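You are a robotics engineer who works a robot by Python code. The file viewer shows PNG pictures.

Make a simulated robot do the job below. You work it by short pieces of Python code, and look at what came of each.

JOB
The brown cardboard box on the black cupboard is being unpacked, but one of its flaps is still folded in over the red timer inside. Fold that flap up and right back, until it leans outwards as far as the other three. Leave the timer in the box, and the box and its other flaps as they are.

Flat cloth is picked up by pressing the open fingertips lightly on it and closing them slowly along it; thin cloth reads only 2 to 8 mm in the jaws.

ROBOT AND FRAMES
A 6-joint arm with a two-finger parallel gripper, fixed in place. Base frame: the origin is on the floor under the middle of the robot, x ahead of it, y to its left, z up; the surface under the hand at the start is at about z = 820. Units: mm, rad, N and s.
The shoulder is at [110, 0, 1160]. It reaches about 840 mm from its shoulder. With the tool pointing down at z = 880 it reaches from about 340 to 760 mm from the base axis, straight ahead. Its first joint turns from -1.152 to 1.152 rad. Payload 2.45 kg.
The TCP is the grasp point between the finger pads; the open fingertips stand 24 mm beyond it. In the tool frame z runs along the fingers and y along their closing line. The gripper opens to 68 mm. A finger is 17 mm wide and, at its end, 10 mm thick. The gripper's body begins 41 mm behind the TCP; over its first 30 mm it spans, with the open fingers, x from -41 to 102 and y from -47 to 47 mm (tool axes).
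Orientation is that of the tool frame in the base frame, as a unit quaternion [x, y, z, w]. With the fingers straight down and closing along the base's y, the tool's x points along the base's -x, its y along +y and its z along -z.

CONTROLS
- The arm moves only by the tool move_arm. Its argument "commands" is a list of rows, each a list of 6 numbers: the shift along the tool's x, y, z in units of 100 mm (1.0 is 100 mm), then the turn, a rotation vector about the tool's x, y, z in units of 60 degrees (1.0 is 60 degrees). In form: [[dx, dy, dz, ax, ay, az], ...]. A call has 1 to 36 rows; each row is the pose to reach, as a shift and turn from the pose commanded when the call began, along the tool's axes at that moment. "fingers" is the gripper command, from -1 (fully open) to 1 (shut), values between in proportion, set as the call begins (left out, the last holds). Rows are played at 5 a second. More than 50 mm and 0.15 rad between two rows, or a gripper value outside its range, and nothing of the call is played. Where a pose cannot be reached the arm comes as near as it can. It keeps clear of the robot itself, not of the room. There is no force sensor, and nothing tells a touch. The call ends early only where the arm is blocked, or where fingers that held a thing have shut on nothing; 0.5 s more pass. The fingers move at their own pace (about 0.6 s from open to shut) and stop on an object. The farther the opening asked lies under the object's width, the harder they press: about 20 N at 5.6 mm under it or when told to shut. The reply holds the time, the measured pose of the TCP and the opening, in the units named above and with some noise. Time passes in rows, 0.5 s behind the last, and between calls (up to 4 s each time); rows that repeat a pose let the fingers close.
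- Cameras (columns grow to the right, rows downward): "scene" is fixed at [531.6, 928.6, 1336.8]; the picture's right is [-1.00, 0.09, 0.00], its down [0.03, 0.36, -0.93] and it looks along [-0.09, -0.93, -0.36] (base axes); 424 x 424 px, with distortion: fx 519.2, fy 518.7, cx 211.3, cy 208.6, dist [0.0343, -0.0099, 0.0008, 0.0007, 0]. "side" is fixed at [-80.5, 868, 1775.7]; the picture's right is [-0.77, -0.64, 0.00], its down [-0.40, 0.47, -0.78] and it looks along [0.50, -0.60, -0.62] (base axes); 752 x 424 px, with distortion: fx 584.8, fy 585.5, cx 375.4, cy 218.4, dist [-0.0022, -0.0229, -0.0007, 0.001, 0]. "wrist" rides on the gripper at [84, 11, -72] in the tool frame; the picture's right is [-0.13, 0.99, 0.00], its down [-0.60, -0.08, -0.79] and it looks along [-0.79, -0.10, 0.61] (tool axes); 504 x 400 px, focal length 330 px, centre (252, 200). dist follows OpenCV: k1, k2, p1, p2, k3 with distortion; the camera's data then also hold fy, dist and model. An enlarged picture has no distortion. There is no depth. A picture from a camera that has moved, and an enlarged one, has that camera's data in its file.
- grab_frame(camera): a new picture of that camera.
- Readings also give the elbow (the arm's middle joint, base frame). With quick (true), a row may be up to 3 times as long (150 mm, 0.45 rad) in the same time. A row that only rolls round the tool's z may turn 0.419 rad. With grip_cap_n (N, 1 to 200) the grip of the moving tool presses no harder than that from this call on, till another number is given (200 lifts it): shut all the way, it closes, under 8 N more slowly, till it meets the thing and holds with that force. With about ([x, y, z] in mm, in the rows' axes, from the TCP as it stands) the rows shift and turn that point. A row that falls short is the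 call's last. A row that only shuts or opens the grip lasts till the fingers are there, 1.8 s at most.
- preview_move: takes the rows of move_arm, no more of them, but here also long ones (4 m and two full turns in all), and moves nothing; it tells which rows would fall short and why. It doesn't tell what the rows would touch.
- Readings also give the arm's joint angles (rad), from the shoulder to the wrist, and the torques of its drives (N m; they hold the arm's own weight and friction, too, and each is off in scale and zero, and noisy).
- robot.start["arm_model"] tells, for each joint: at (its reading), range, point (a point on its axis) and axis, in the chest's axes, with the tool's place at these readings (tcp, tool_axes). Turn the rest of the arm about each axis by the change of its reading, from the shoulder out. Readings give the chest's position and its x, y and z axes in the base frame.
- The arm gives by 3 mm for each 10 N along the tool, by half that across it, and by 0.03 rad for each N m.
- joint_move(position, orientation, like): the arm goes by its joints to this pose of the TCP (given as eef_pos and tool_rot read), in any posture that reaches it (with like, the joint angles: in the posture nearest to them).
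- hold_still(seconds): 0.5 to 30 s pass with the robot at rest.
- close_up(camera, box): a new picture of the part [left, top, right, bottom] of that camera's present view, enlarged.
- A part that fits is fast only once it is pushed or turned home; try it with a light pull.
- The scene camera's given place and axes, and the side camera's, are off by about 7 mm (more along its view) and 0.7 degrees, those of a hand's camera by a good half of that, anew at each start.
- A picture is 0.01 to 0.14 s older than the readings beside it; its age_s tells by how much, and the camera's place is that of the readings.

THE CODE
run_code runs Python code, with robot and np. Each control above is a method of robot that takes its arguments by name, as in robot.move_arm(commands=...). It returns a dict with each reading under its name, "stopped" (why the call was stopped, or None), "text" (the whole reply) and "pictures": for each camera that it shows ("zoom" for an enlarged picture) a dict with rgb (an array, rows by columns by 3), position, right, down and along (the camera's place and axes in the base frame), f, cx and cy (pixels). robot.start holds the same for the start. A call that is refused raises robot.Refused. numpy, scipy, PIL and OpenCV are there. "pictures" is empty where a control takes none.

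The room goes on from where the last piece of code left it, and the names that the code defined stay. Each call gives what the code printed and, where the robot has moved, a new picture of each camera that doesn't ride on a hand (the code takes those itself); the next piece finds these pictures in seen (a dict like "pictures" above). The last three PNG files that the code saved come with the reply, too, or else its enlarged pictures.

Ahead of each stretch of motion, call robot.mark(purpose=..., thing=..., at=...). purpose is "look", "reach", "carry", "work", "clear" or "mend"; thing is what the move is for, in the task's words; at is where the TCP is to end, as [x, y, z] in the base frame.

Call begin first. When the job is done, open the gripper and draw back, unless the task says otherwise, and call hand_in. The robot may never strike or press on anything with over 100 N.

Request:
begin()

```text
The code runs in /workdir/runs/start0.
time_s: 0.0
eef_pos: [309.6, 307.4, 1259.6]
tool_rot: [0.0, 1.0, 0.0, 0.001]
grip_width: 68.0
joint angles: [-0.995, -0.016, 0.0, 1.787, 0.0, 1.37, 0.995]
joint torques: [0.02, -5.82, 0.28, -5.37, 0.01, -0.01, 0.0]
elbow: [124.5, 20.7, 1476.1]
chest position: [109.7, 0.5, 1160.4]
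chest axes: [[1.0, 0.0, 0.0], [0.0, 1.0, 0.0], [0.0, 0.0, 1.0]]
at 0 s; pictures: scene, side
```

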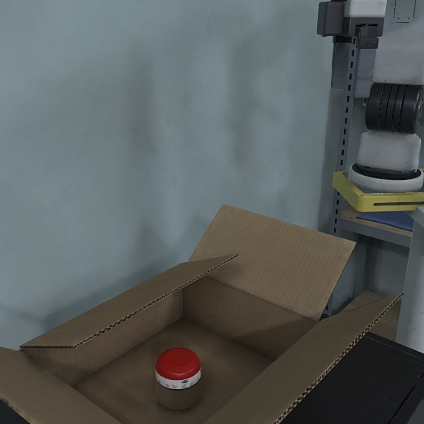

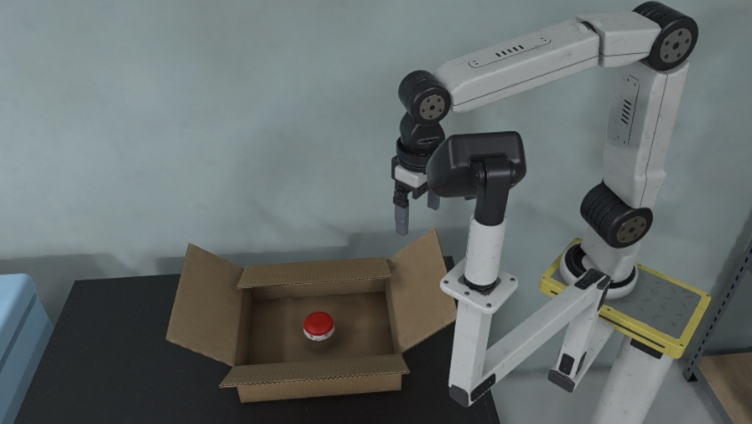

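```python
import numpy as np, cv2
from PIL import Image
print(robot.start.keys())
print(robot.start['arm_model'])
for k,v in robot.start['pictures'].items():
    print(k,{a:b for a,b in v.items() if a!='rgb'})
w=robot.grab_frame(camera='wrist')
print(w['text'])
pw=w['pictures']['wrist']
print({a:b for a,b in pw.items() if a!='rgb'})
Image.fromarray(pw['rgb']).save('w0.png')
z1=robot.close_up(camera='side',box=[150,200,480,424])['pictures']['zoom']
z2=robot.close_up(camera='scene',box=[0,180,424,424])['pictures']['zoom']
for z,n in((z1,'z1'),(z2,'z2')):
    print(z['rgb'].shape,{a:b for a,b in z.items() if a!='rgb'})
    Image.fromarray(z['rgb']).save(n+'.png')
```

```text
dict_keys(['stopped', 'text', 'time_s', 'eef_pos', 'tool_rot', 'grip_width', 'joint angles', 'joint torques', 'elbow', 'chest position', 'chest axes', 'pictures', 'arm_model'])
{'at': [-0.99431, -0.01501, 0.0, 1.78652, 0.0, 1.37008, 0.99431], 'range': [[-1.11701, 1.11701], [-0.31416, 2.70526], [0.0, 0.0], [0.03491, 2.56563], [-2.86234, 2.86234], [-2.00713, 2.00713], [-3.00197, 3.00197]], 'point': [[0.0, 0.0, -118.0], [0.0, 0.0, 0.0], [-0.8, -1.2, 95.0], [13.0, 20.0, 317.2], [74.8, 115.0, 323.4], [199.4, 306.8, 276.9], [199.4, 306.8, 210.9]], 'axis': [[0.0, 0.0, -1.0], [-0.8384, 0.545, 0.0], [0.0, 0.0, 0.0], [-0.8384, 0.545, 0.0], [0.5341, 0.8216, -0.1994], [-0.8384, 0.545, 0.0], [0.0001, 0.0, -1.0]], 'slides': [False, False, False, False, False, False, False], 'tcp': [199.5, 306.8, 99.9], 'tool_axes': [[-1.0, -0.0001, -0.0001], [-0.0001, 1.0, 0.0], [0.0001, 0.0, -1.0]]}
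scene {'position': array([ 531.6,  928.6, 1336.8]), 'right': array([-0.9955,  0.0947,  0.    ]), 'down': array([ 0.0341,  0.3586, -0.9329]), 'along': array([-0.0883, -0.9287, -0.3602]), 'f': 519.2, 'cx': 211.3, 'cy': 208.6, 'fy': 518.7, 'dist': array([ 0.0343, -0.0099,  0.0008,  0.0007,  0.    ]), 'model': 'radial', 'age_s': 0.105}
wrist {'position': array([ 225.6,  317.3, 1332.2]), 'right': array([1.306e-01, 9.914e-01, 6.000e-04]), 'down': array([ 0.6044, -0.0801,  0.7926]), 'along': array([ 0.7859, -0.1032, -0.6097]), 'f': 329.7, 'cx': 252.0, 'cy': 200.0, 'age_s': 0.053}
side {'position': array([ -80.5,  868. , 1775.7]), 'right': array([-0.7662, -0.6426,  0.    ]), 'down': array([-0.3982,  0.4748, -0.7848]), 'along': array([ 0.5044, -0.6013, -0.6197]), 'f': 584.8, 'cx': 375.4, 'cy': 218.4, 'fy': 585.5, 'dist': array([-0.0022, -0.0229, -0.0007,  0.001 ,  0.    ]), 'model': 'radial', 'age_s': 0.063}
taken
{'position': array([ 225.6,  317.3, 1332.2]), 'right': array([1.306e-01, 9.914e-01, 6.000e-04]), 'down': array([ 0.6044, -0.0801,  0.7926]), 'along': array([ 0.7859, -0.1032, -0.6097]), 'f': 329.7, 'cx': 252.0, 'cy': 200.0, 'age_s': 0.053}
(421, 752, 3) {'position': array([ -80.5,  868. , 1775.7]), 'right': array([-0.7662, -0.6426,  0.    ]), 'down': array([-0.3982,  0.4748, -0.7848]), 'along': array([ 0.5044, -0.6013, -0.6197]), 'f': 1095.4, 'cx': 489.9, 'cy': 34.3, 'age_s': 0.063}
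(424, 424, 3) {'position': array([ 531.6,  928.6, 1336.8]), 'right': array([-0.9955,  0.0947,  0.    ]), 'down': array([ 0.0341,  0.3586, -0.9329]), 'along': array([-0.0883, -0.9287, -0.3602]), 'f': 522.0, 'cx': 211.4, 'cy': 206.1, 'age_s': 0.105}
at 0 s; pictures: w0.png, z1.png, z2.png
```

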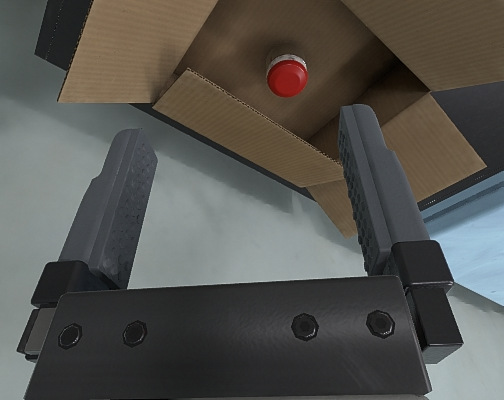

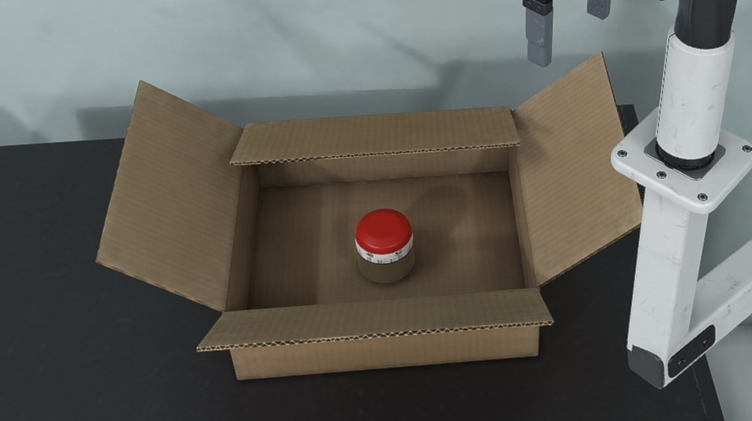

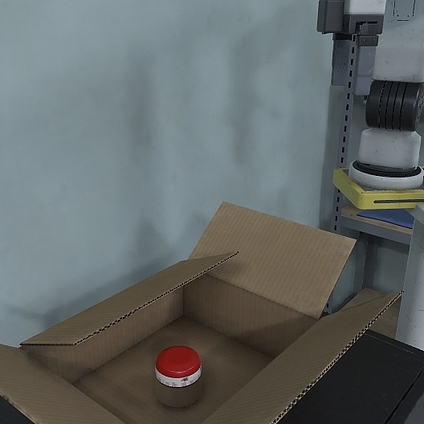

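```python
Z={}
def zoom(cam,box,name,scale=2):
    z=robot.close_up(camera=cam,box=box)['pictures']['zoom']
    Z[name]=z
    im=Image.fromarray(z['rgb']); im=im.resize((im.width*scale,im.height*scale),Image.BICUBIC); im.save(name+'.png')
    print(name,z['rgb'].shape,z['f'],z['cx'],z['cy'])
    return z
zoom('scene',[0,200,224,424],'sA')
zoom('scene',[180,190,414,424],'sB')
zoom('side',[150,215,480,410],'dA')
```

```text
sA (424, 424, 3) 986.8 399.7 16.5
sB (424, 424, 3) 945.5 56.9 33.8
dA (421, 752, 3) 1258.5 506.9 7.1
at 0 s; pictures: sA.png, sB.png, dA.png
```

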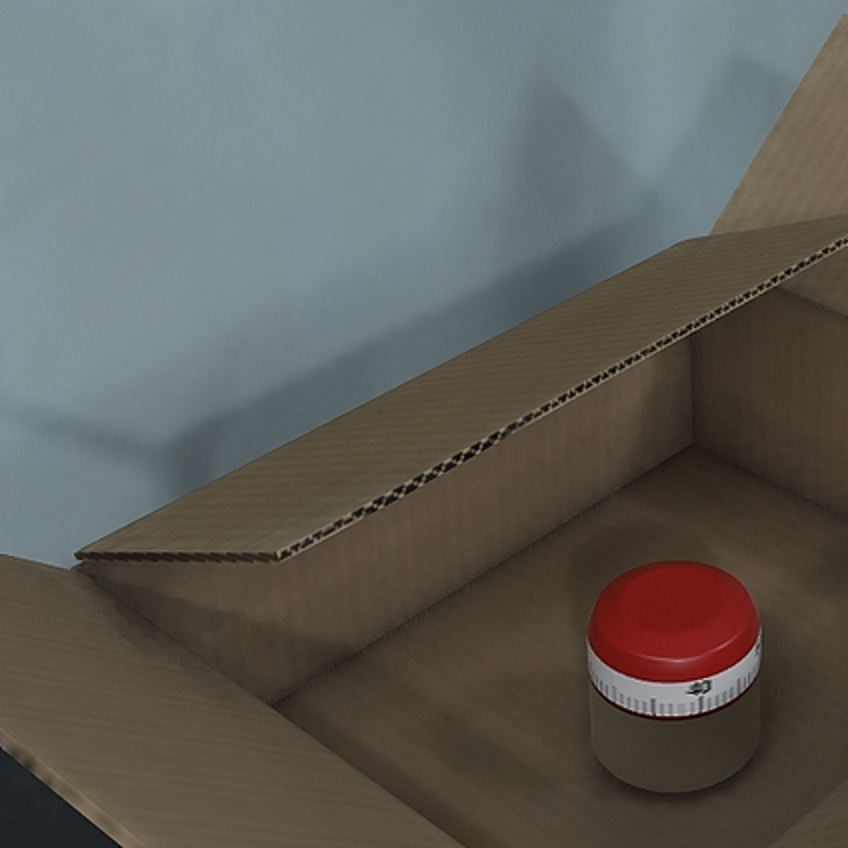

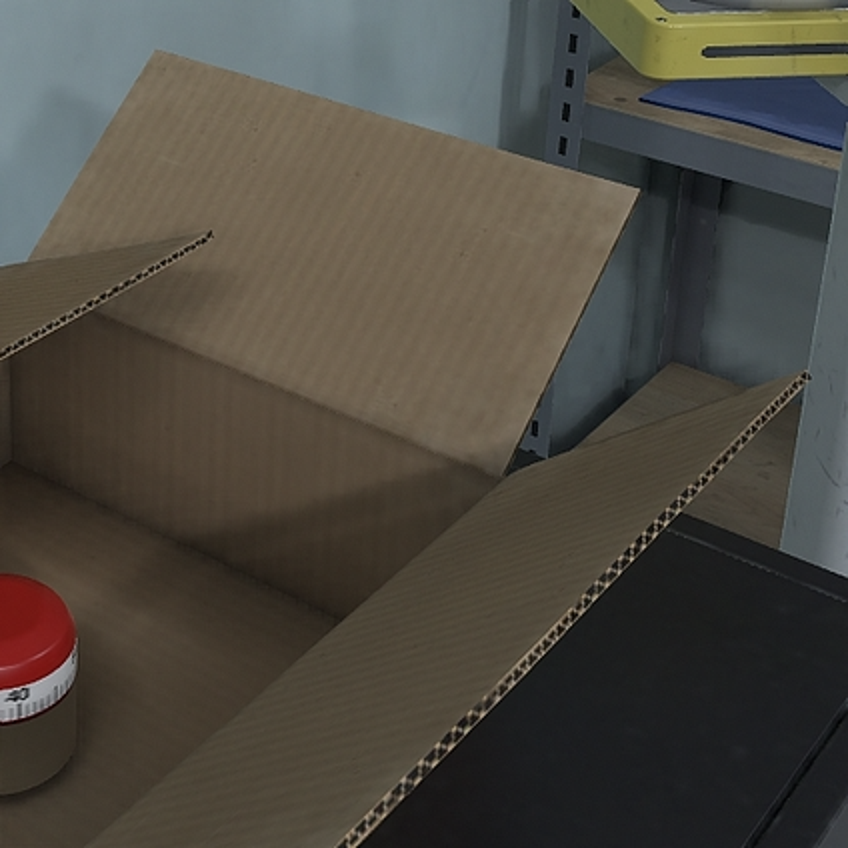

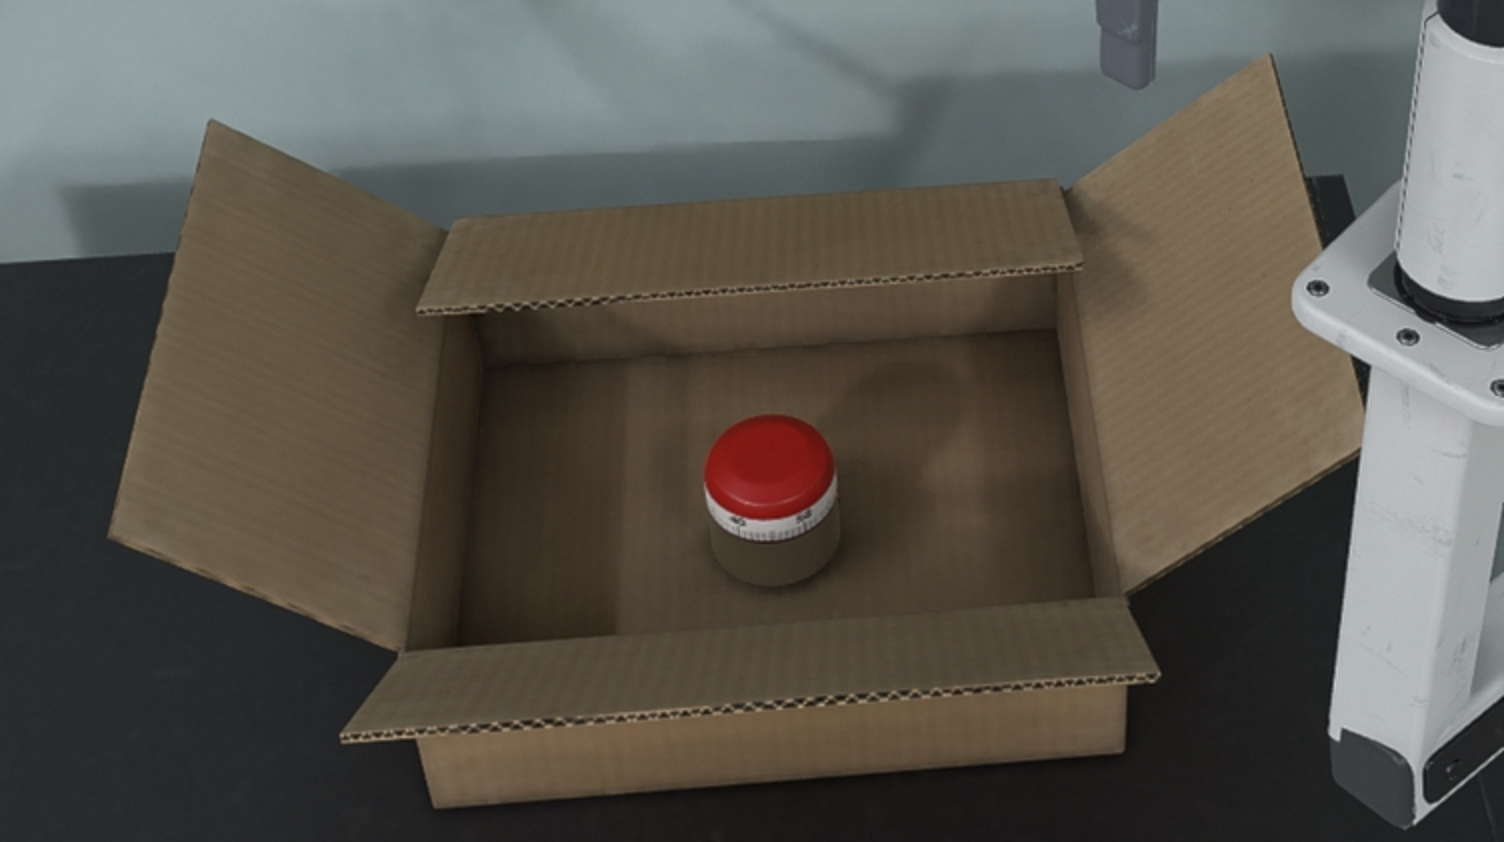

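```python
zoom('wrist',[30,0,282,200],'wA')
zoom('wrist',[252,40,504,240],'wB')
def ray(z,u,v,s=2):
    u=(u+0.5)/s-0.5; v=(v+0.5)/s-0.5
    d=np.array(z['along'])+np.array(z['right'])*(u-z['cx'])/z['f']+np.array(z['down'])*(v-z['cy'])/z.get('fy',z['f'])
    return np.array(z['position']),d/np.linalg.norm(d)
def tri(obs):
    A=np.zeros((3,3));b=np.zeros(3);rs=[]
    for n,u,v in obs:
        o,d=ray(Z[n],u,v);M=np.eye(3)-np.outer(d,d);A+=M;b+=M@o;rs.append((o,M))
    p=np.linalg.solve(A,b)
    return p,[round(float(np.linalg.norm(M@(p-o))),1) for o,M in rs]
pts={'tipL':[('sA',279,556),('dA',417,313)],
'tipR':[('sB',212,235),('dA',1083,266)],
'hingeL':[('sA',77,555),('dA',455,220)],
'hingeR':[('sA',686,240),('dA',1058,180)],
'RflapFar':[('sB',157,50),('dA',1270,54)],
'RflapNear':[('sB',639,189),('dA',1372,445)],
'nearhingeR':[('sB',503,476),('dA',1124,596)],
'neartipR':[('sB',807,375),('dA',1160,677)],
'floorR':[('sA',693,445),('dA',1057,329)],
'floorL':[('sA',272,706),('dA',484,366)],
'timer':[('sA',675,600),('dA',770,452)]}
for k,o in pts.items():
    print(k,*tri(o))
```

```text
wA (400, 504, 3) 659.5 444.0 400.0
wB (400, 504, 3) 659.5 0.0 320.0
tipL [637.34468459 426.92639416 979.12215155] [3.0, 3.0]
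tipR [422.70540444 220.11521488 984.89344969] [0.5, 0.5]
hingeL [722.45004586 343.26571436 924.97713456] [3.1, 3.1]
hingeR [506.6732398  134.33580982 930.03937527] [1.3, 1.3]
RflapFar [ 428.51999414   70.25158889 1011.8273542 ] [0.9, 0.9]
RflapNear [ 251.29932625  248.45628958 1012.0119141 ] [0.1, 0.1]
nearhingeR [321.88747513 316.27556145 924.25372544] [0.7, 0.7]
neartipR [ 246.97303526  394.49748627 1011.41702331] [1.6, 1.6]
floorR [506.13521321 133.71357895 823.11278226] [0.4, 0.4]
floorL [655.56146248 386.02531889 895.22363953] [0.7, 0.7]
timer [520.33512671 329.82110298 884.53028984] [0.2, 0.2]
at 0 s; pictures: wA.png, wB.png
```

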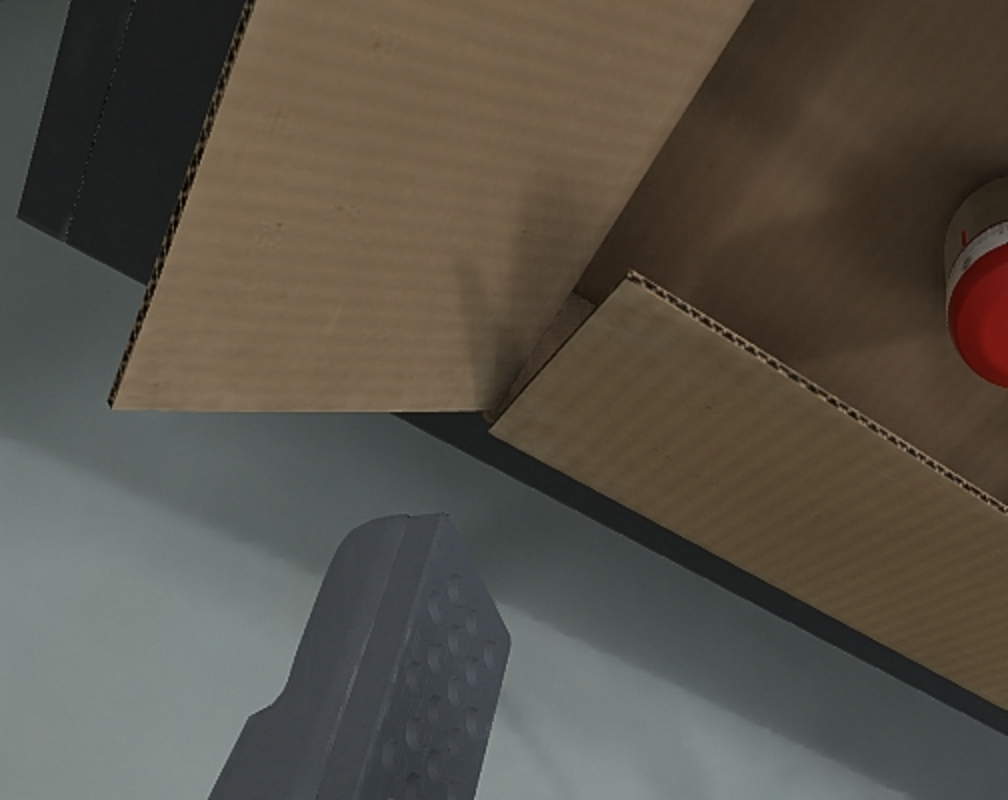

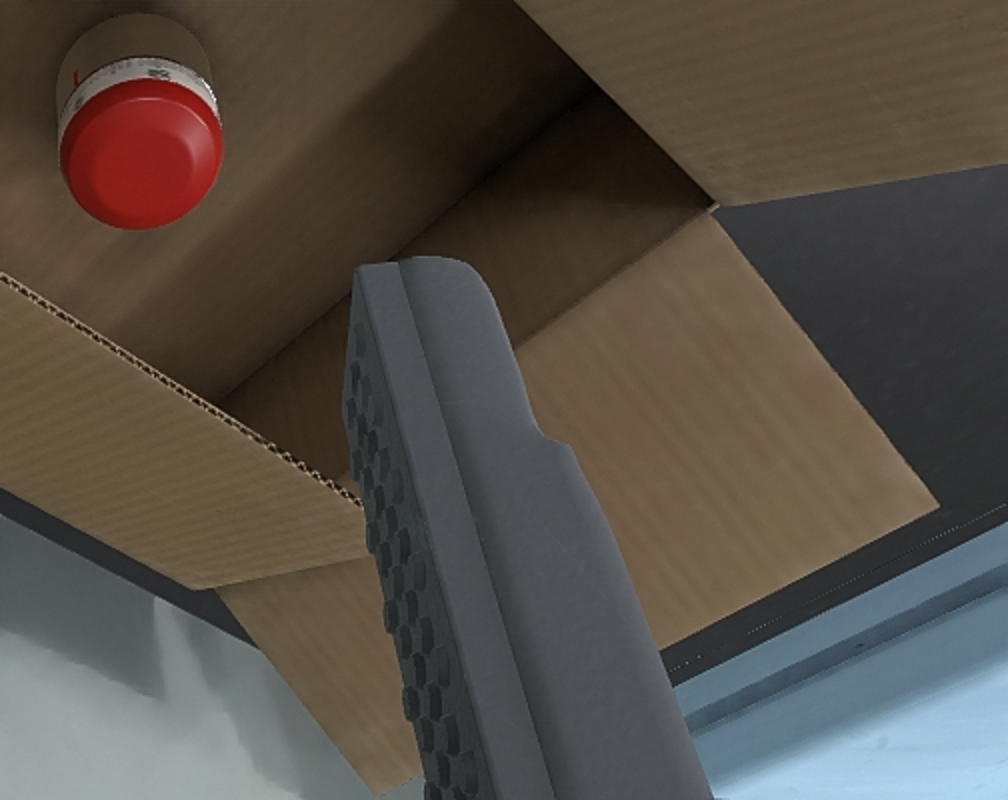

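```python
from scipy.optimize import least_squares
from scipy.spatial.transform import Rotation as R
obs={'tipL':[('sA',279,556),('dA',417,313)],
'tipR':[('sB',212,235),('dA',1083,266),('wA',630,274)],
'hingeL':[('sA',77,556),('dA',455,221),('wB',195,588)],
'hingeR':[('sA',686,241),('dA',1058,181),('wA',490,431)],
'RflapFar':[('sB',157,50),('dA',1271,54),('wA',110,405)],
'RflapNear':[('sB',639,189)],
'nearhingeR':[('sB',503,476),('dA',1124,596)],
'nearhingeL':[('dA',402,653),('wB',717,208)],
'neartipR':[('sB',807,375),('dA',1160,677)],
'neartipL':[('dA',341,739)],
'LflapFar':[('dA',210,120),('wB',378,795)],
'LflapNear':[('dA',109,538),('wB',940,506)],
'floorR':[('sA',693,445),('dA',1057,329)],
'botL':[('dA',434,808)],'botR':[('dA',1124,752)],
'timer':[('sA',675,600),('dA',770,452),('wB',140,160)]}
for k,o in obs.items():
    if len(o)>1: print(k,*tri(o))
def model(p):
    cx,cy,yaw,L,W,H,F,aT,aN,aL,aR,dh,tx,ty,tz,z0,F2,g=p[:18]
    u=np.array([np.cos(yaw),np.sin(yaw),0]);n=np.array([np.sin(yaw),-np.cos(yaw),0]);ez=np.array([0,0,1.])
    c=np.array([cx,cy,H])
    P={}
    for s,S in((1,'L'),(-1,'R')):
        h=c+s*u*(L/2-g)+n*W/2+ez*dh
        P['hinge'+S]=h; P['tip'+S]=h+F*(-n*np.cos(aT)+ez*np.sin(aT))
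        h=c+s*u*(L/2-g)-n*W/2+ez*dh
        P['nearhinge'+S]=c+s*u*L/2-n*W/2; P['neartip'+S]=h+F*(n*np.cos(aN)+ez*np.sin(aN))
        a=aL if s>0 else aR
        for t,T in((1,'Far'),(-1,'Near')):
            P[S+'flap'+T]=c+s*u*L/2+t*n*(W/2-g)+F2*(-s*u*np.cos(a)+ez*np.sin(a))
        q=c+s*u*(L/2+2)-n*(W/2+2); q[2]=z0; P['bot'+S]=q
    q=c-u*(L/2-2)+n*(W/2-2);q[2]=z0+4;P['floorR']=q
    P['timer']=np.array([tx,ty,tz])
    return P
camidx={'s':0,'d':1,'w':2}
def proj(z,X,dc=None,s=2):
    M=np.array([z['right'],z['down'],z['along']]);o=np.array(z['position'],float)
    if dc is not None:
        M=M@R.from_rotvec(dc[3:]).as_matrix().T;o=o+dc[:3]
    q=M@(X-o)
    return (np.array([z['cx']+z['f']*q[0]/q[2],z['cy']+z.get('fy',z['f'])*q[1]/q[2]])+0.5)*s-0.5
def res(p):
    P=model(p);r=[]
    for k,o in obs.items():
        for nme,u,v in o:
            i=camidx[nme[0]]
            r+=list((proj(Z[nme],P[k],p[18+6*i:24+6*i])-[u,v])/3)
    for i,(a,b) in enumerate([(5,.008),(5,.008),(3,.005)]):
        r+=list(p[18+6*i:21+6*i]/a)+list(p[21+6*i:24+6*i]/b)
    r.append((p[15]-820)/5)
    return np.array(r)
p0=np.r_[520,330,.77,305,260,925,128,.45,2.4,2.4,2.4,3,520,330,884,820,128,2,np.zeros(18)]
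s=least_squares(res,p0,x_scale='jac');PB=s.x
np.set_printoptions(precision=3,suppress=True,linewidth=150)
print(s.cost,PB[:18],np.degrees(PB[[2,7,8,9,10]]));print(PB[18:].reshape(3,6))
for k,v in model(PB).items():print(k,v)
print(np.round(s.fun*3,1))
```

```text
tipL [637.34468459 426.92639416 979.12215155] [3.0, 3.0]
tipR [422.45594516 217.92253524 983.33003723] [0.9, 1.5, 1.4]
hingeL [720.88207823 345.70308695 926.27544895] [3.6, 3.0, 1.0]
hingeR [506.61669093 132.98600248 928.45116804] [1.6, 1.4, 0.9]
RflapFar [ 428.02574948   65.90345027 1009.73592232] [1.2, 2.4, 2.2]
nearhingeR [321.88747513 316.27556145 924.25372544] [0.7, 0.7]
nearhingeL [531.02733606 531.75642424 927.98989364] [0.7, 0.7]
neartipR [ 246.97303526  394.49748627 1011.41702331] [1.6, 1.6]
LflapFar [ 782.85165758  424.64592478 1008.54418213] [1.5, 1.5]
LflapNear [ 604.03506406  601.68597212 1010.05552403] [2.0, 2.0]
floorR [506.13521321 133.71357895 823.11278226] [0.4, 0.4]
timer [518.44952891 331.38482046 884.62833155] [2.2, 1.6, 3.7]
19.124473454056517 [520.796 333.234   0.786 304.709 259.37  925.954 131.448   0.433   2.493   2.461   2.464   5.126 518.191 332.743 887.938 821.002 131.032   2.819] [ 45.059  24.808 142.819 140.996 141.158]
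[[-3.411 -8.674 -3.722  0.002  0.002  0.004]
 [-4.716  3.437  7.413  0.003 -0.004 -0.003]
 [ 2.926  1.885 -1.69  -0.002 -0.003 -0.001]]
hingeL [718.221 347.474 931.081]
tipL [633.763 431.758 986.233]
nearhingeL [536.621 532.683 925.954]
neartipL [ 460.5    604.666 1010.52 ]
LflapFar [ 790.144  423.535 1008.423]
LflapNear [ 610.544  602.767 1008.423]
botL [536.618 535.511 821.002]
hingeR [506.962 135.781 931.081]
tipR [422.505 220.065 986.233]
nearhingeR [321.381 317.    925.954]
neartipR [ 249.242  392.973 1010.52 ]
RflapFar [ 430.884   63.537 1008.134]
RflapNear [ 251.284  242.768 1008.134]
botR [318.552 316.997 821.002]
floorR [504.968 136.614 825.002]
timer [518.191 332.743 887.938]
[ 0.8  0.  -0.5 -1.5  1.3 -2.9  0.9 -0.   2.8 -1.6  0.  -1.2  1.2 -0.8  2.2 -0.2 -0.7 -0.7 -2.1 -0.3  2.4 -1.6 -4.6  0.6  0.3 -1.2 -2.5  1.2  0.2
  3.1  3.9 -0.8  2.1  1.  -1.9  0.2 -0.3 -0.7 -3.9  0.3 -0.9 -0.6  1.8  2.4 -1.1 -1.  -3.   0.7 -2.3 -1.6 -0.8 -2.5  1.1  1.1 -0.1  3.1 -1.7 -1.6
  2.  -2.2  1.5  0.8  2.8  4.  -0.3  5.3 -2.  -5.2 -2.2  0.6  0.7  1.5 -2.8  2.1  4.4  1.3 -1.7 -1.1  2.9  1.9 -1.7 -1.5 -1.9 -0.8  0.6]
at 0 s; pictures: none, as the robot has not moved
```

```python
zoom('side',[440,240,752,424],'dB')
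zoom('side',[0,0,752,424],'dF')
yaw=PB[2];U=np.array([np.cos(yaw),np.sin(yaw),0]);N=np.array([np.sin(yaw),-np.cos(yaw),0]);EZ=np.array([0,0,1.])
HM=np.array([PB[0],PB[1],928.])+N*PB[4]/2
print(HM)
def onz(n,u,v,z):
    o,d=ray(Z[n],u,v);return o+d*(z-o[2])/d[2]
def loc(p): return np.array([(p-HM)@U,(p-HM)@N,p[2]])
for a in[('dA',0,264),('dA',1343,175),('wA',18,216),('wA',1000,732)]:
    p=onz(*a,821);print(p,loc(p))
```

```text
dB (421, 752, 3) 1326.2 -127.1 -48.9
dF (421, 752, 3) 575.3 376.1 216.3
[612.592 241.627 928.   ]
[978.633 463.745 821.   ] [415.787 102.197 821.   ]
[459.775 -65.741 821.   ] [-325.512  108.951  821.   ]
[455.256 -66.633 821.   ] [-329.336  106.382  821.   ]
[826.926 305.334 821.   ] [196.496 106.712 821.   ]
at 0 s; pictures: dB.png, dF.png
```

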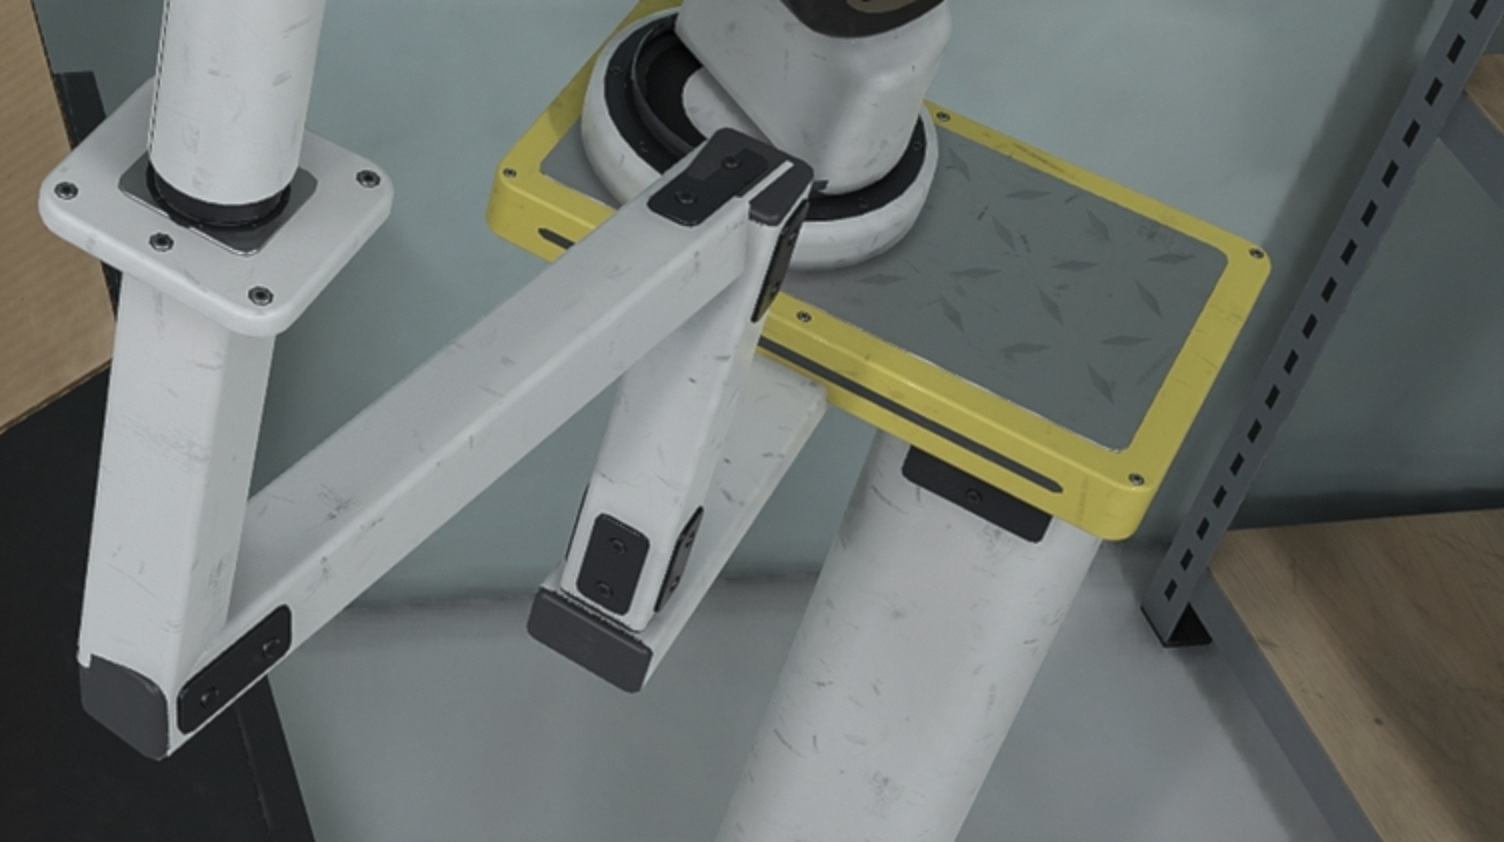

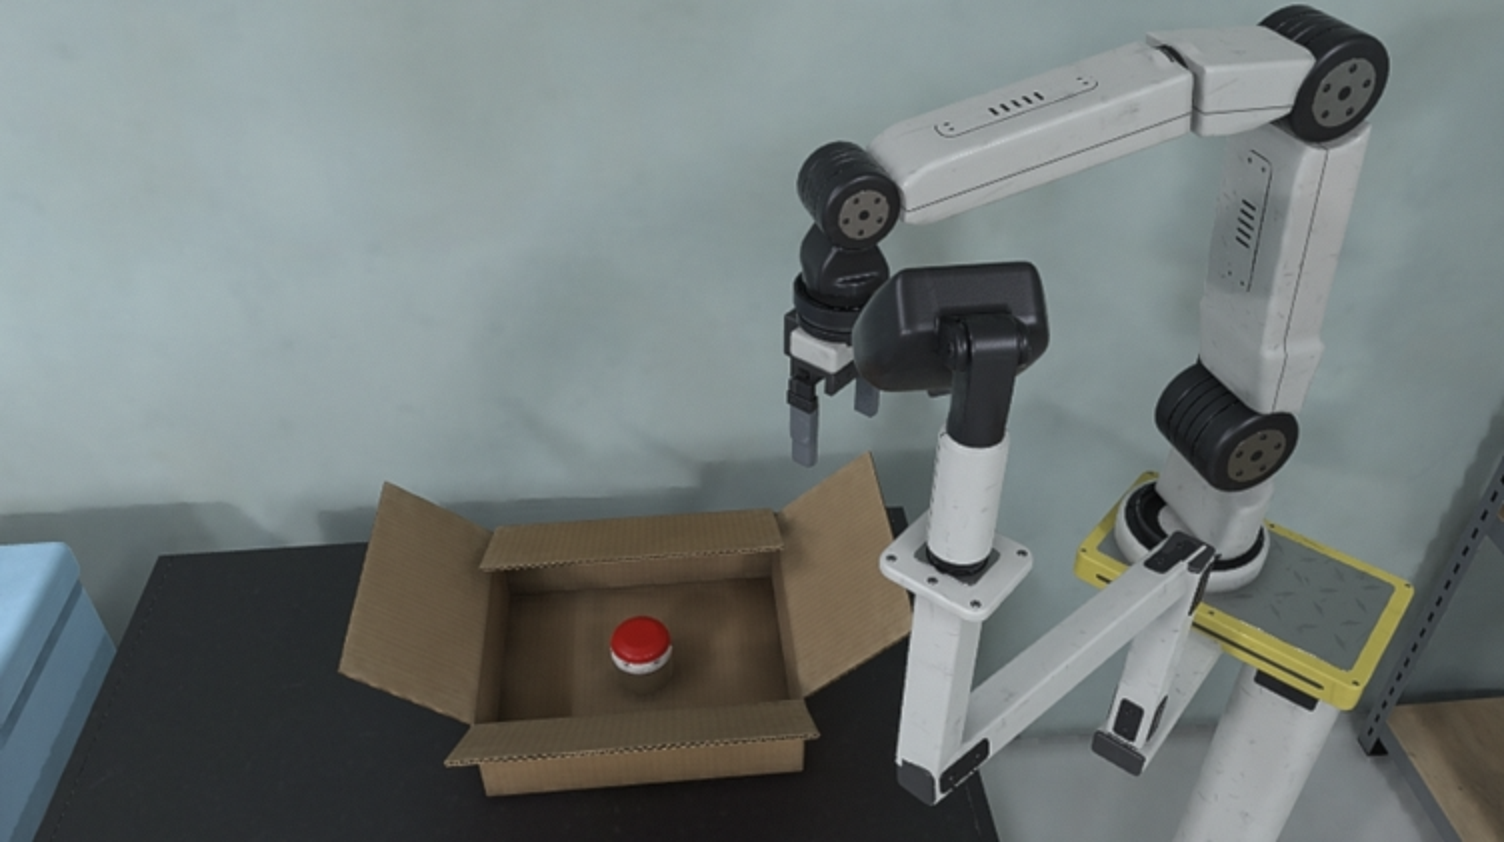

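```python
for a in[('dB',345,608),('dB',520,598),('dB',800,577),('dB',1140,550)]:
    p=onz(*a,0);print(p,loc(p))
AM=robot.start['arm_model'];CH=np.array([110,0,1160.])
idx=[0,1,3,4,5,6]
q0=np.array(AM['at']);rng=np.array(AM['range'])
def fk(q,allp=False):
    Rm=np.eye(3);t=np.zeros(3);ps=[]
    for i in idx:
        a=np.array(AM['axis'][i]);a=a/np.linalg.norm(a);p=np.array(AM['point'][i])
        ps.append(Rm@p+t+CH)
        Ri=R.from_rotvec(a*(q[i]-q0[i])).as_matrix()
        t=t+Rm@(p-Ri@p);Rm=Rm@Ri
    P=Rm@np.array(AM['tcp'])+t+CH;O=Rm@np.array(AM['tool_axes']).T
    return (P,O,ps) if allp else (P,O)
def ik(P,O,qi):
    def f(x):
        q=np.zeros(7);q[idx]=x;p,o=fk(q)
        return np.r_[p-P,200*R.from_matrix(o@O.T).as_rotvec()]
    s=least_squares(f,np.clip(qi[idx],rng[idx,0]+1e-3,rng[idx,1]-1e-3),bounds=(rng[idx,0],rng[idx,1]))
    q=np.zeros(7);q[idx]=s.x;return q,np.linalg.norm(s.fun)
print(fk(q0,True)); print(loc(CH), loc(np.array(robot.start['eef_pos'])))
zoom('side',[370,60,490,245],'g1')
zoom('scene',[290,0,424,134],'g2')
```

```text
[ 403.019 -461.211    0.   ] [-645.53   348.129    0.   ]
[ 299.232 -561.034    0.   ] [-789.501  345.178    0.   ]
[ 133.625 -727.06     0.   ] [-1024.001   345.233     0.   ]
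[ -70.38  -933.653    0.   ] [-1314.339   346.765     0.   ]
(array([ 309.5,  306.8, 1259.9]), array([[-1., -0.,  0.],
       [-0.,  1.,  0.],
       [-0.,  0., -1.]]), [array([ 110.,    0., 1042.]), array([ 110.,    0., 1160.]), array([ 123. ,   20. , 1477.2]), array([ 184.8,  115. , 1483.4]), array([ 309.4,  306.8, 1436.9]), array([ 309.4,  306.8, 1370.9])])
[-526.052 -185.07  1160.   ] [-167.471 -260.928 1259.6  ]
g1 (421, 752, 3) 1331.6 251.7 360.0
g2 (424, 424, 3) 1649.2 -247.8 659.8
at 0 s; pictures: g1.png, g2.png
```

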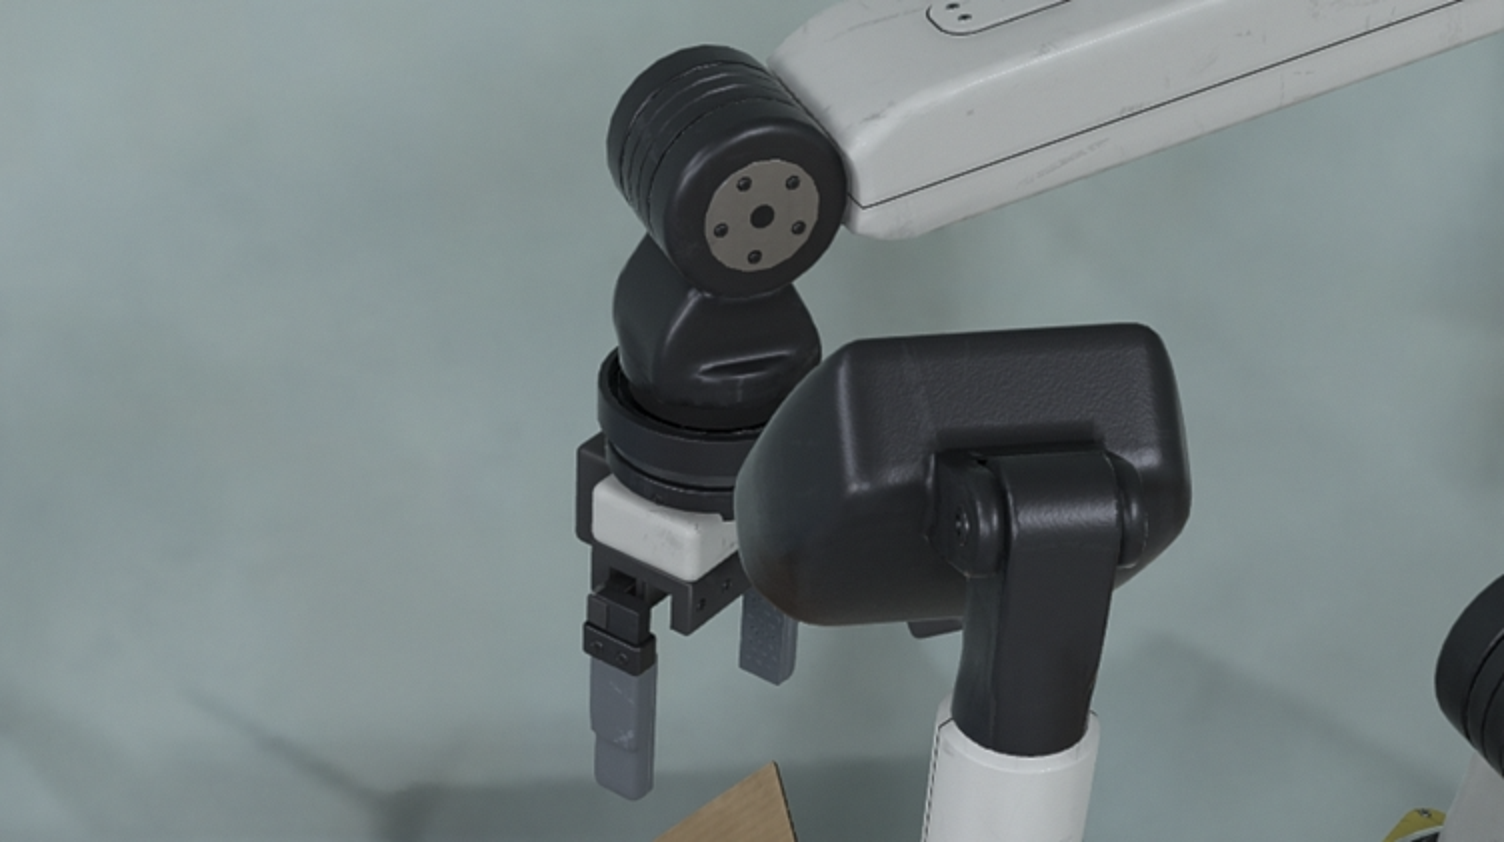

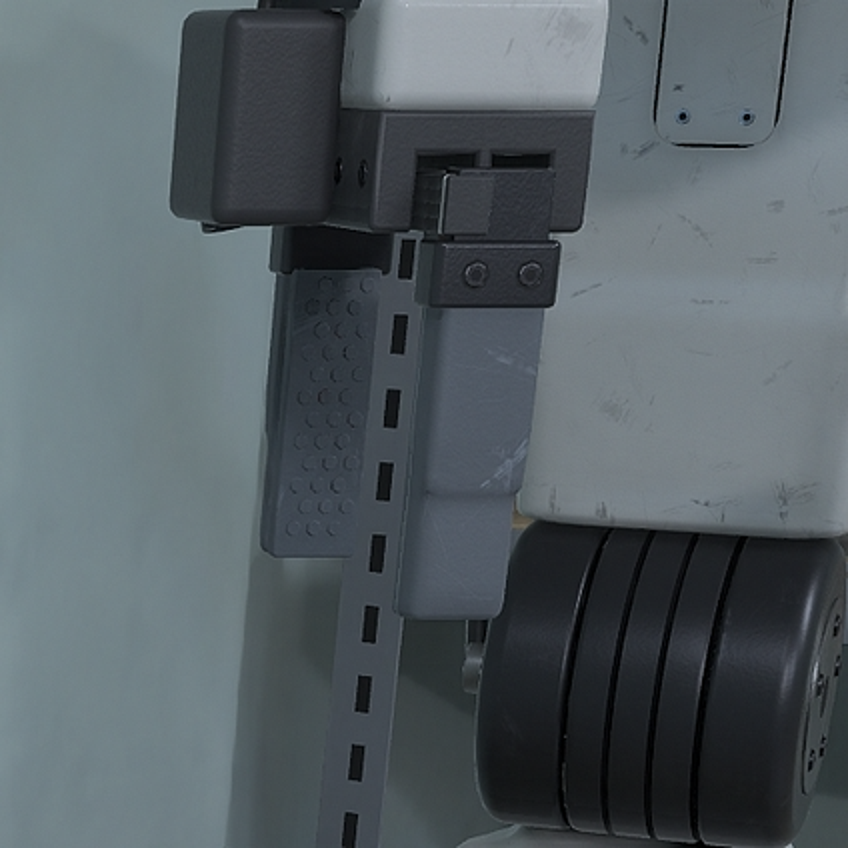

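```python
from scipy.spatial.transform import Slerp
HM[2]=929.; FL=132.
def dvec(a): a=np.radians(a);return -N*np.cos(a)+EZ*np.sin(a)
def mvec(a): a=np.radians(a);return -N*np.sin(a)-EZ*np.cos(a)
def Otool(b):
    z=-dvec(b);x=-U;return np.c_[x,np.cross(z,x),z]
def push_pose(a,b,r=114.,gap=0.):
    # rounded corner of the upper fingertip (centre y=-5,z=19, radius 5) against the flap's inner face
    O=Otool(b);c=HM+r*dvec(a)+(2+5+gap)*mvec(a)
    return c-O@np.array([0,-5,19.]),O
CMD=[np.array(robot.start['eef_pos'],float),R.from_quat(robot.start['tool_rot']).as_matrix()]
def rows(poses):
    P0,O0=CMD
    return [list(map(float,np.r_[O0.T@(P-P0)/100,R.from_matrix(O0.T@O).as_rotvec()/(np.pi/3)])) for P,O in poses]
def steps(poses):
    ps=[tuple(CMD)]+list(poses)
    return np.array([[np.linalg.norm(b[0]-a[0]),R.from_matrix(a[1].T@b[1]).magnitude()] for a,b in zip(ps,ps[1:])])
def go(poses,**k):
    r=robot.move_arm(commands=rows(poses),**k)
    print(r['text']);print('stopped',r['stopped'],'err',np.array(r['eef_pos'])-poses[-1][0],R.from_matrix(R.from_quat(r['tool_rot']).as_matrix()@poses[-1][1].T).as_rotvec())
    CMD[0],CMD[1]=poses[-1]
    return r
def interp(A,B,n,ease=True):
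    sl=Slerp([0,1],R.from_matrix([A[1],B[1]]));out=[]
    for i in range(1,n+1):
        t=i/n;s_=(0.5*t+0.5*(3*t*t-2*t**3)) if ease else t
        s_=min(1,s_)
        out.append((A[0]+(B[0]-A[0])*s_,sl(s_).as_matrix()))
    return out
UNDER=push_pose(25.5,40,gap=17)
PRE=(UNDER[0]+dvec(40)*50,UNDER[1])
print('under',UNDER[0],loc(UNDER[0]),'pre',PRE[0],loc(PRE[0]))
E=HM+FL*dvec(25.5)
print('edge in tool: under',UNDER[1].T@(E-UNDER[0]),' pre',PRE[1].T@(E-PRE[0]))
beta=lambda a:float(np.interp(a,[25,45,150,180],[40,42,85,95]))
app=interp(tuple(CMD),PRE,11)
print(steps(app).max(0))
q=q0.copy()
arc=[push_pose(a,beta(a)) for a in range(25,186,10)]
for P,O in app+[UNDER]+arc:
    q,e=ik(P,O,q);print(np.round(loc(P)),q[idx],round(e,2))
print(robot.preview_move(commands=rows(app+[UNDER]+arc))['text'])
```

```text
under [519.868 334.16  964.799] [   0.    -130.996  964.799] pre [492.757 361.216 996.938] [   0.    -169.298  996.938]
edge in tool: under [ -0.    -23.729  -4.436]  pre [ -0.    -23.729  45.564]
[36.837  0.131]
[-158. -256. 1245.] [-0.997  0.034  1.778 -0.045  1.356  0.965] 0.0
[-145. -249. 1224.] [-0.999  0.1    1.766 -0.106  1.34   0.928] 0.0
[-129. -240. 1200.] [-1.002  0.182  1.747 -0.183  1.319  0.889] 0.0
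[-112. -230. 1172.] [-1.006  0.276  1.72  -0.272  1.297  0.854] 0.0
[ -93. -220. 1143.] [-1.009  0.378  1.686 -0.371  1.276  0.824] 0.0
[ -74. -210. 1113.] [-1.013  0.485  1.645 -0.475  1.259  0.8  ] 0.0
[ -56. -200. 1084.] [-1.014  0.593  1.597 -0.581  1.247  0.782] 0.0
[ -38. -190. 1057.] [-1.015  0.696  1.544 -0.682  1.241  0.766] 0.0
[ -23. -182. 1032.] [-1.014  0.79   1.491 -0.774  1.24   0.752] 0.0
[ -10. -175. 1012.] [-1.012  0.87   1.441 -0.851  1.242  0.74 ] 0.0
[   0. -169.  997.] [-1.01   0.93   1.401 -0.908  1.245  0.729] 0.0
[   0. -131.  965.] [-0.94   0.981  1.418 -0.968  1.165  0.757] 0.0
[   0. -124.  979.] [-0.927  0.947  1.434 -0.969  1.169  0.735] 0.0
[   0. -115.  997.] [-0.906  0.899  1.452 -0.955  1.162  0.694] 0.0
[   0. -103. 1014.] [-0.88   0.857  1.466 -0.944  1.152  0.651] 0.0
[   0.  -88. 1029.] [-0.835  0.805  1.479 -0.885  1.109  0.566] 0.0
[   0.  -71. 1041.] [-0.784  0.765  1.48  -0.819  1.069  0.472] 0.0
[  -0.  -51. 1050.] [-0.729  0.738  1.472 -0.745  1.034  0.37 ] 0.0
[   0.  -31. 1056.] [-0.671  0.724  1.454 -0.664  1.006  0.261] 0.0
[   0.  -10. 1058.] [-0.611  0.723  1.426 -0.578  0.985  0.149] 0.0
[  -0.   11. 1056.] [-0.552  0.736  1.39  -0.487  0.974  0.035] 0.0
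[   0.   31. 1052.] [-0.496  0.762  1.346 -0.394  0.971 -0.076] 0.0
[   0.   50. 1043.] [-0.442  0.799  1.294 -0.303  0.979 -0.183] 0.0
[   0.   67. 1032.] [-0.393  0.845  1.237 -0.214  0.995 -0.282] 0.0
[  -0.   82. 1018.] [-0.35   0.9    1.174 -0.131  1.019 -0.371] 0.0
[   0.   94. 1002.] [-0.313  0.96   1.112 -0.06   1.045 -0.443] 0.0
[ -0. 103. 984.] [-0.285  1.021  1.051  0.     1.069 -0.502] 0.0
[  0. 109. 965.] [-0.262  1.084  0.991  0.057  1.096 -0.551] 0.0
[ -0. 111. 945.] [-0.252  1.135  0.957  0.085  1.096 -0.575] 0.0
every row is in reach
at 0 s; pictures: scene, side
```

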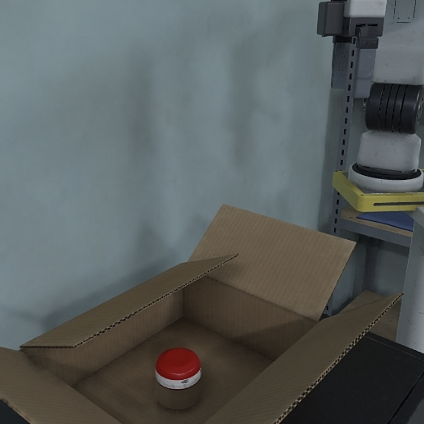

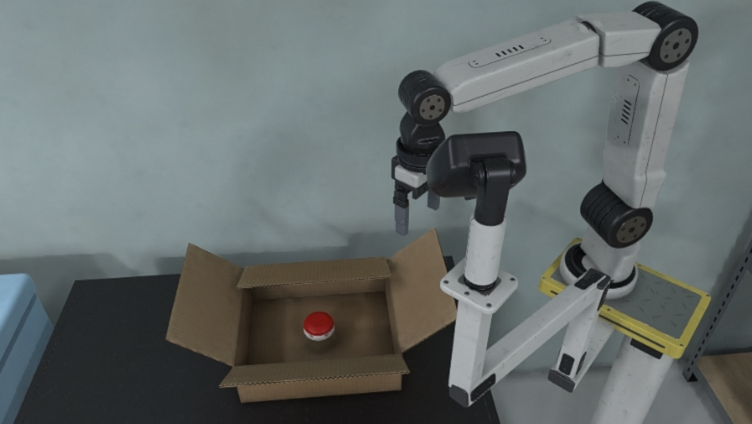

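```python
robot.mark(purpose='reach',thing='folded-in flap of the cardboard box',at=[float(v) for v in UNDER[0]])
r=go(app,fingers=1)
Image.fromarray(r['pictures']['wrist']['rgb']).save('w1.png') if 'wrist' in r['pictures'] else None
zoom('wrist',[0,0,504,400],'w1')
zoom('scene',[0,100,324,424],'s1')
zoom('side',[150,215,480,410],'d1')
```

```text
time_s: 2.8
eef_pos: [491.2, 361.1, 997.7]
tool_rot: [-0.348, 0.837, -0.39, 0.16]
grip_width: 0.3
joint angles: [-1.012, 0.927, 0.0, 1.407, -0.906, 1.246, 0.73]
joint torques: [-0.3, -13.04, 0.24, -3.77, -0.35, 0.42, -0.04]
elbow: [255.6, 230.8, 1328.8]
joints allow a turn about the tool's z of: [2.269, -3.665]
chest position: [109.7, 0.5, 1160.4]
chest axes: [[1.0, 0.0, 0.0], [0.0, 1.0, 0.0], [0.0, 0.0, 1.0]]
stopped None err [-1.557 -0.116  0.762] [-0.001  0.004 -0.   ]
w1 (400, 504, 3) 329.7 252.0 200.0
s1 (424, 424, 3) 682.3 276.2 142.5
d1 (421, 752, 3) 1258.5 506.9 7.1
at 3 s; pictures: scene, side, w1.png, s1.png, d1.png
```

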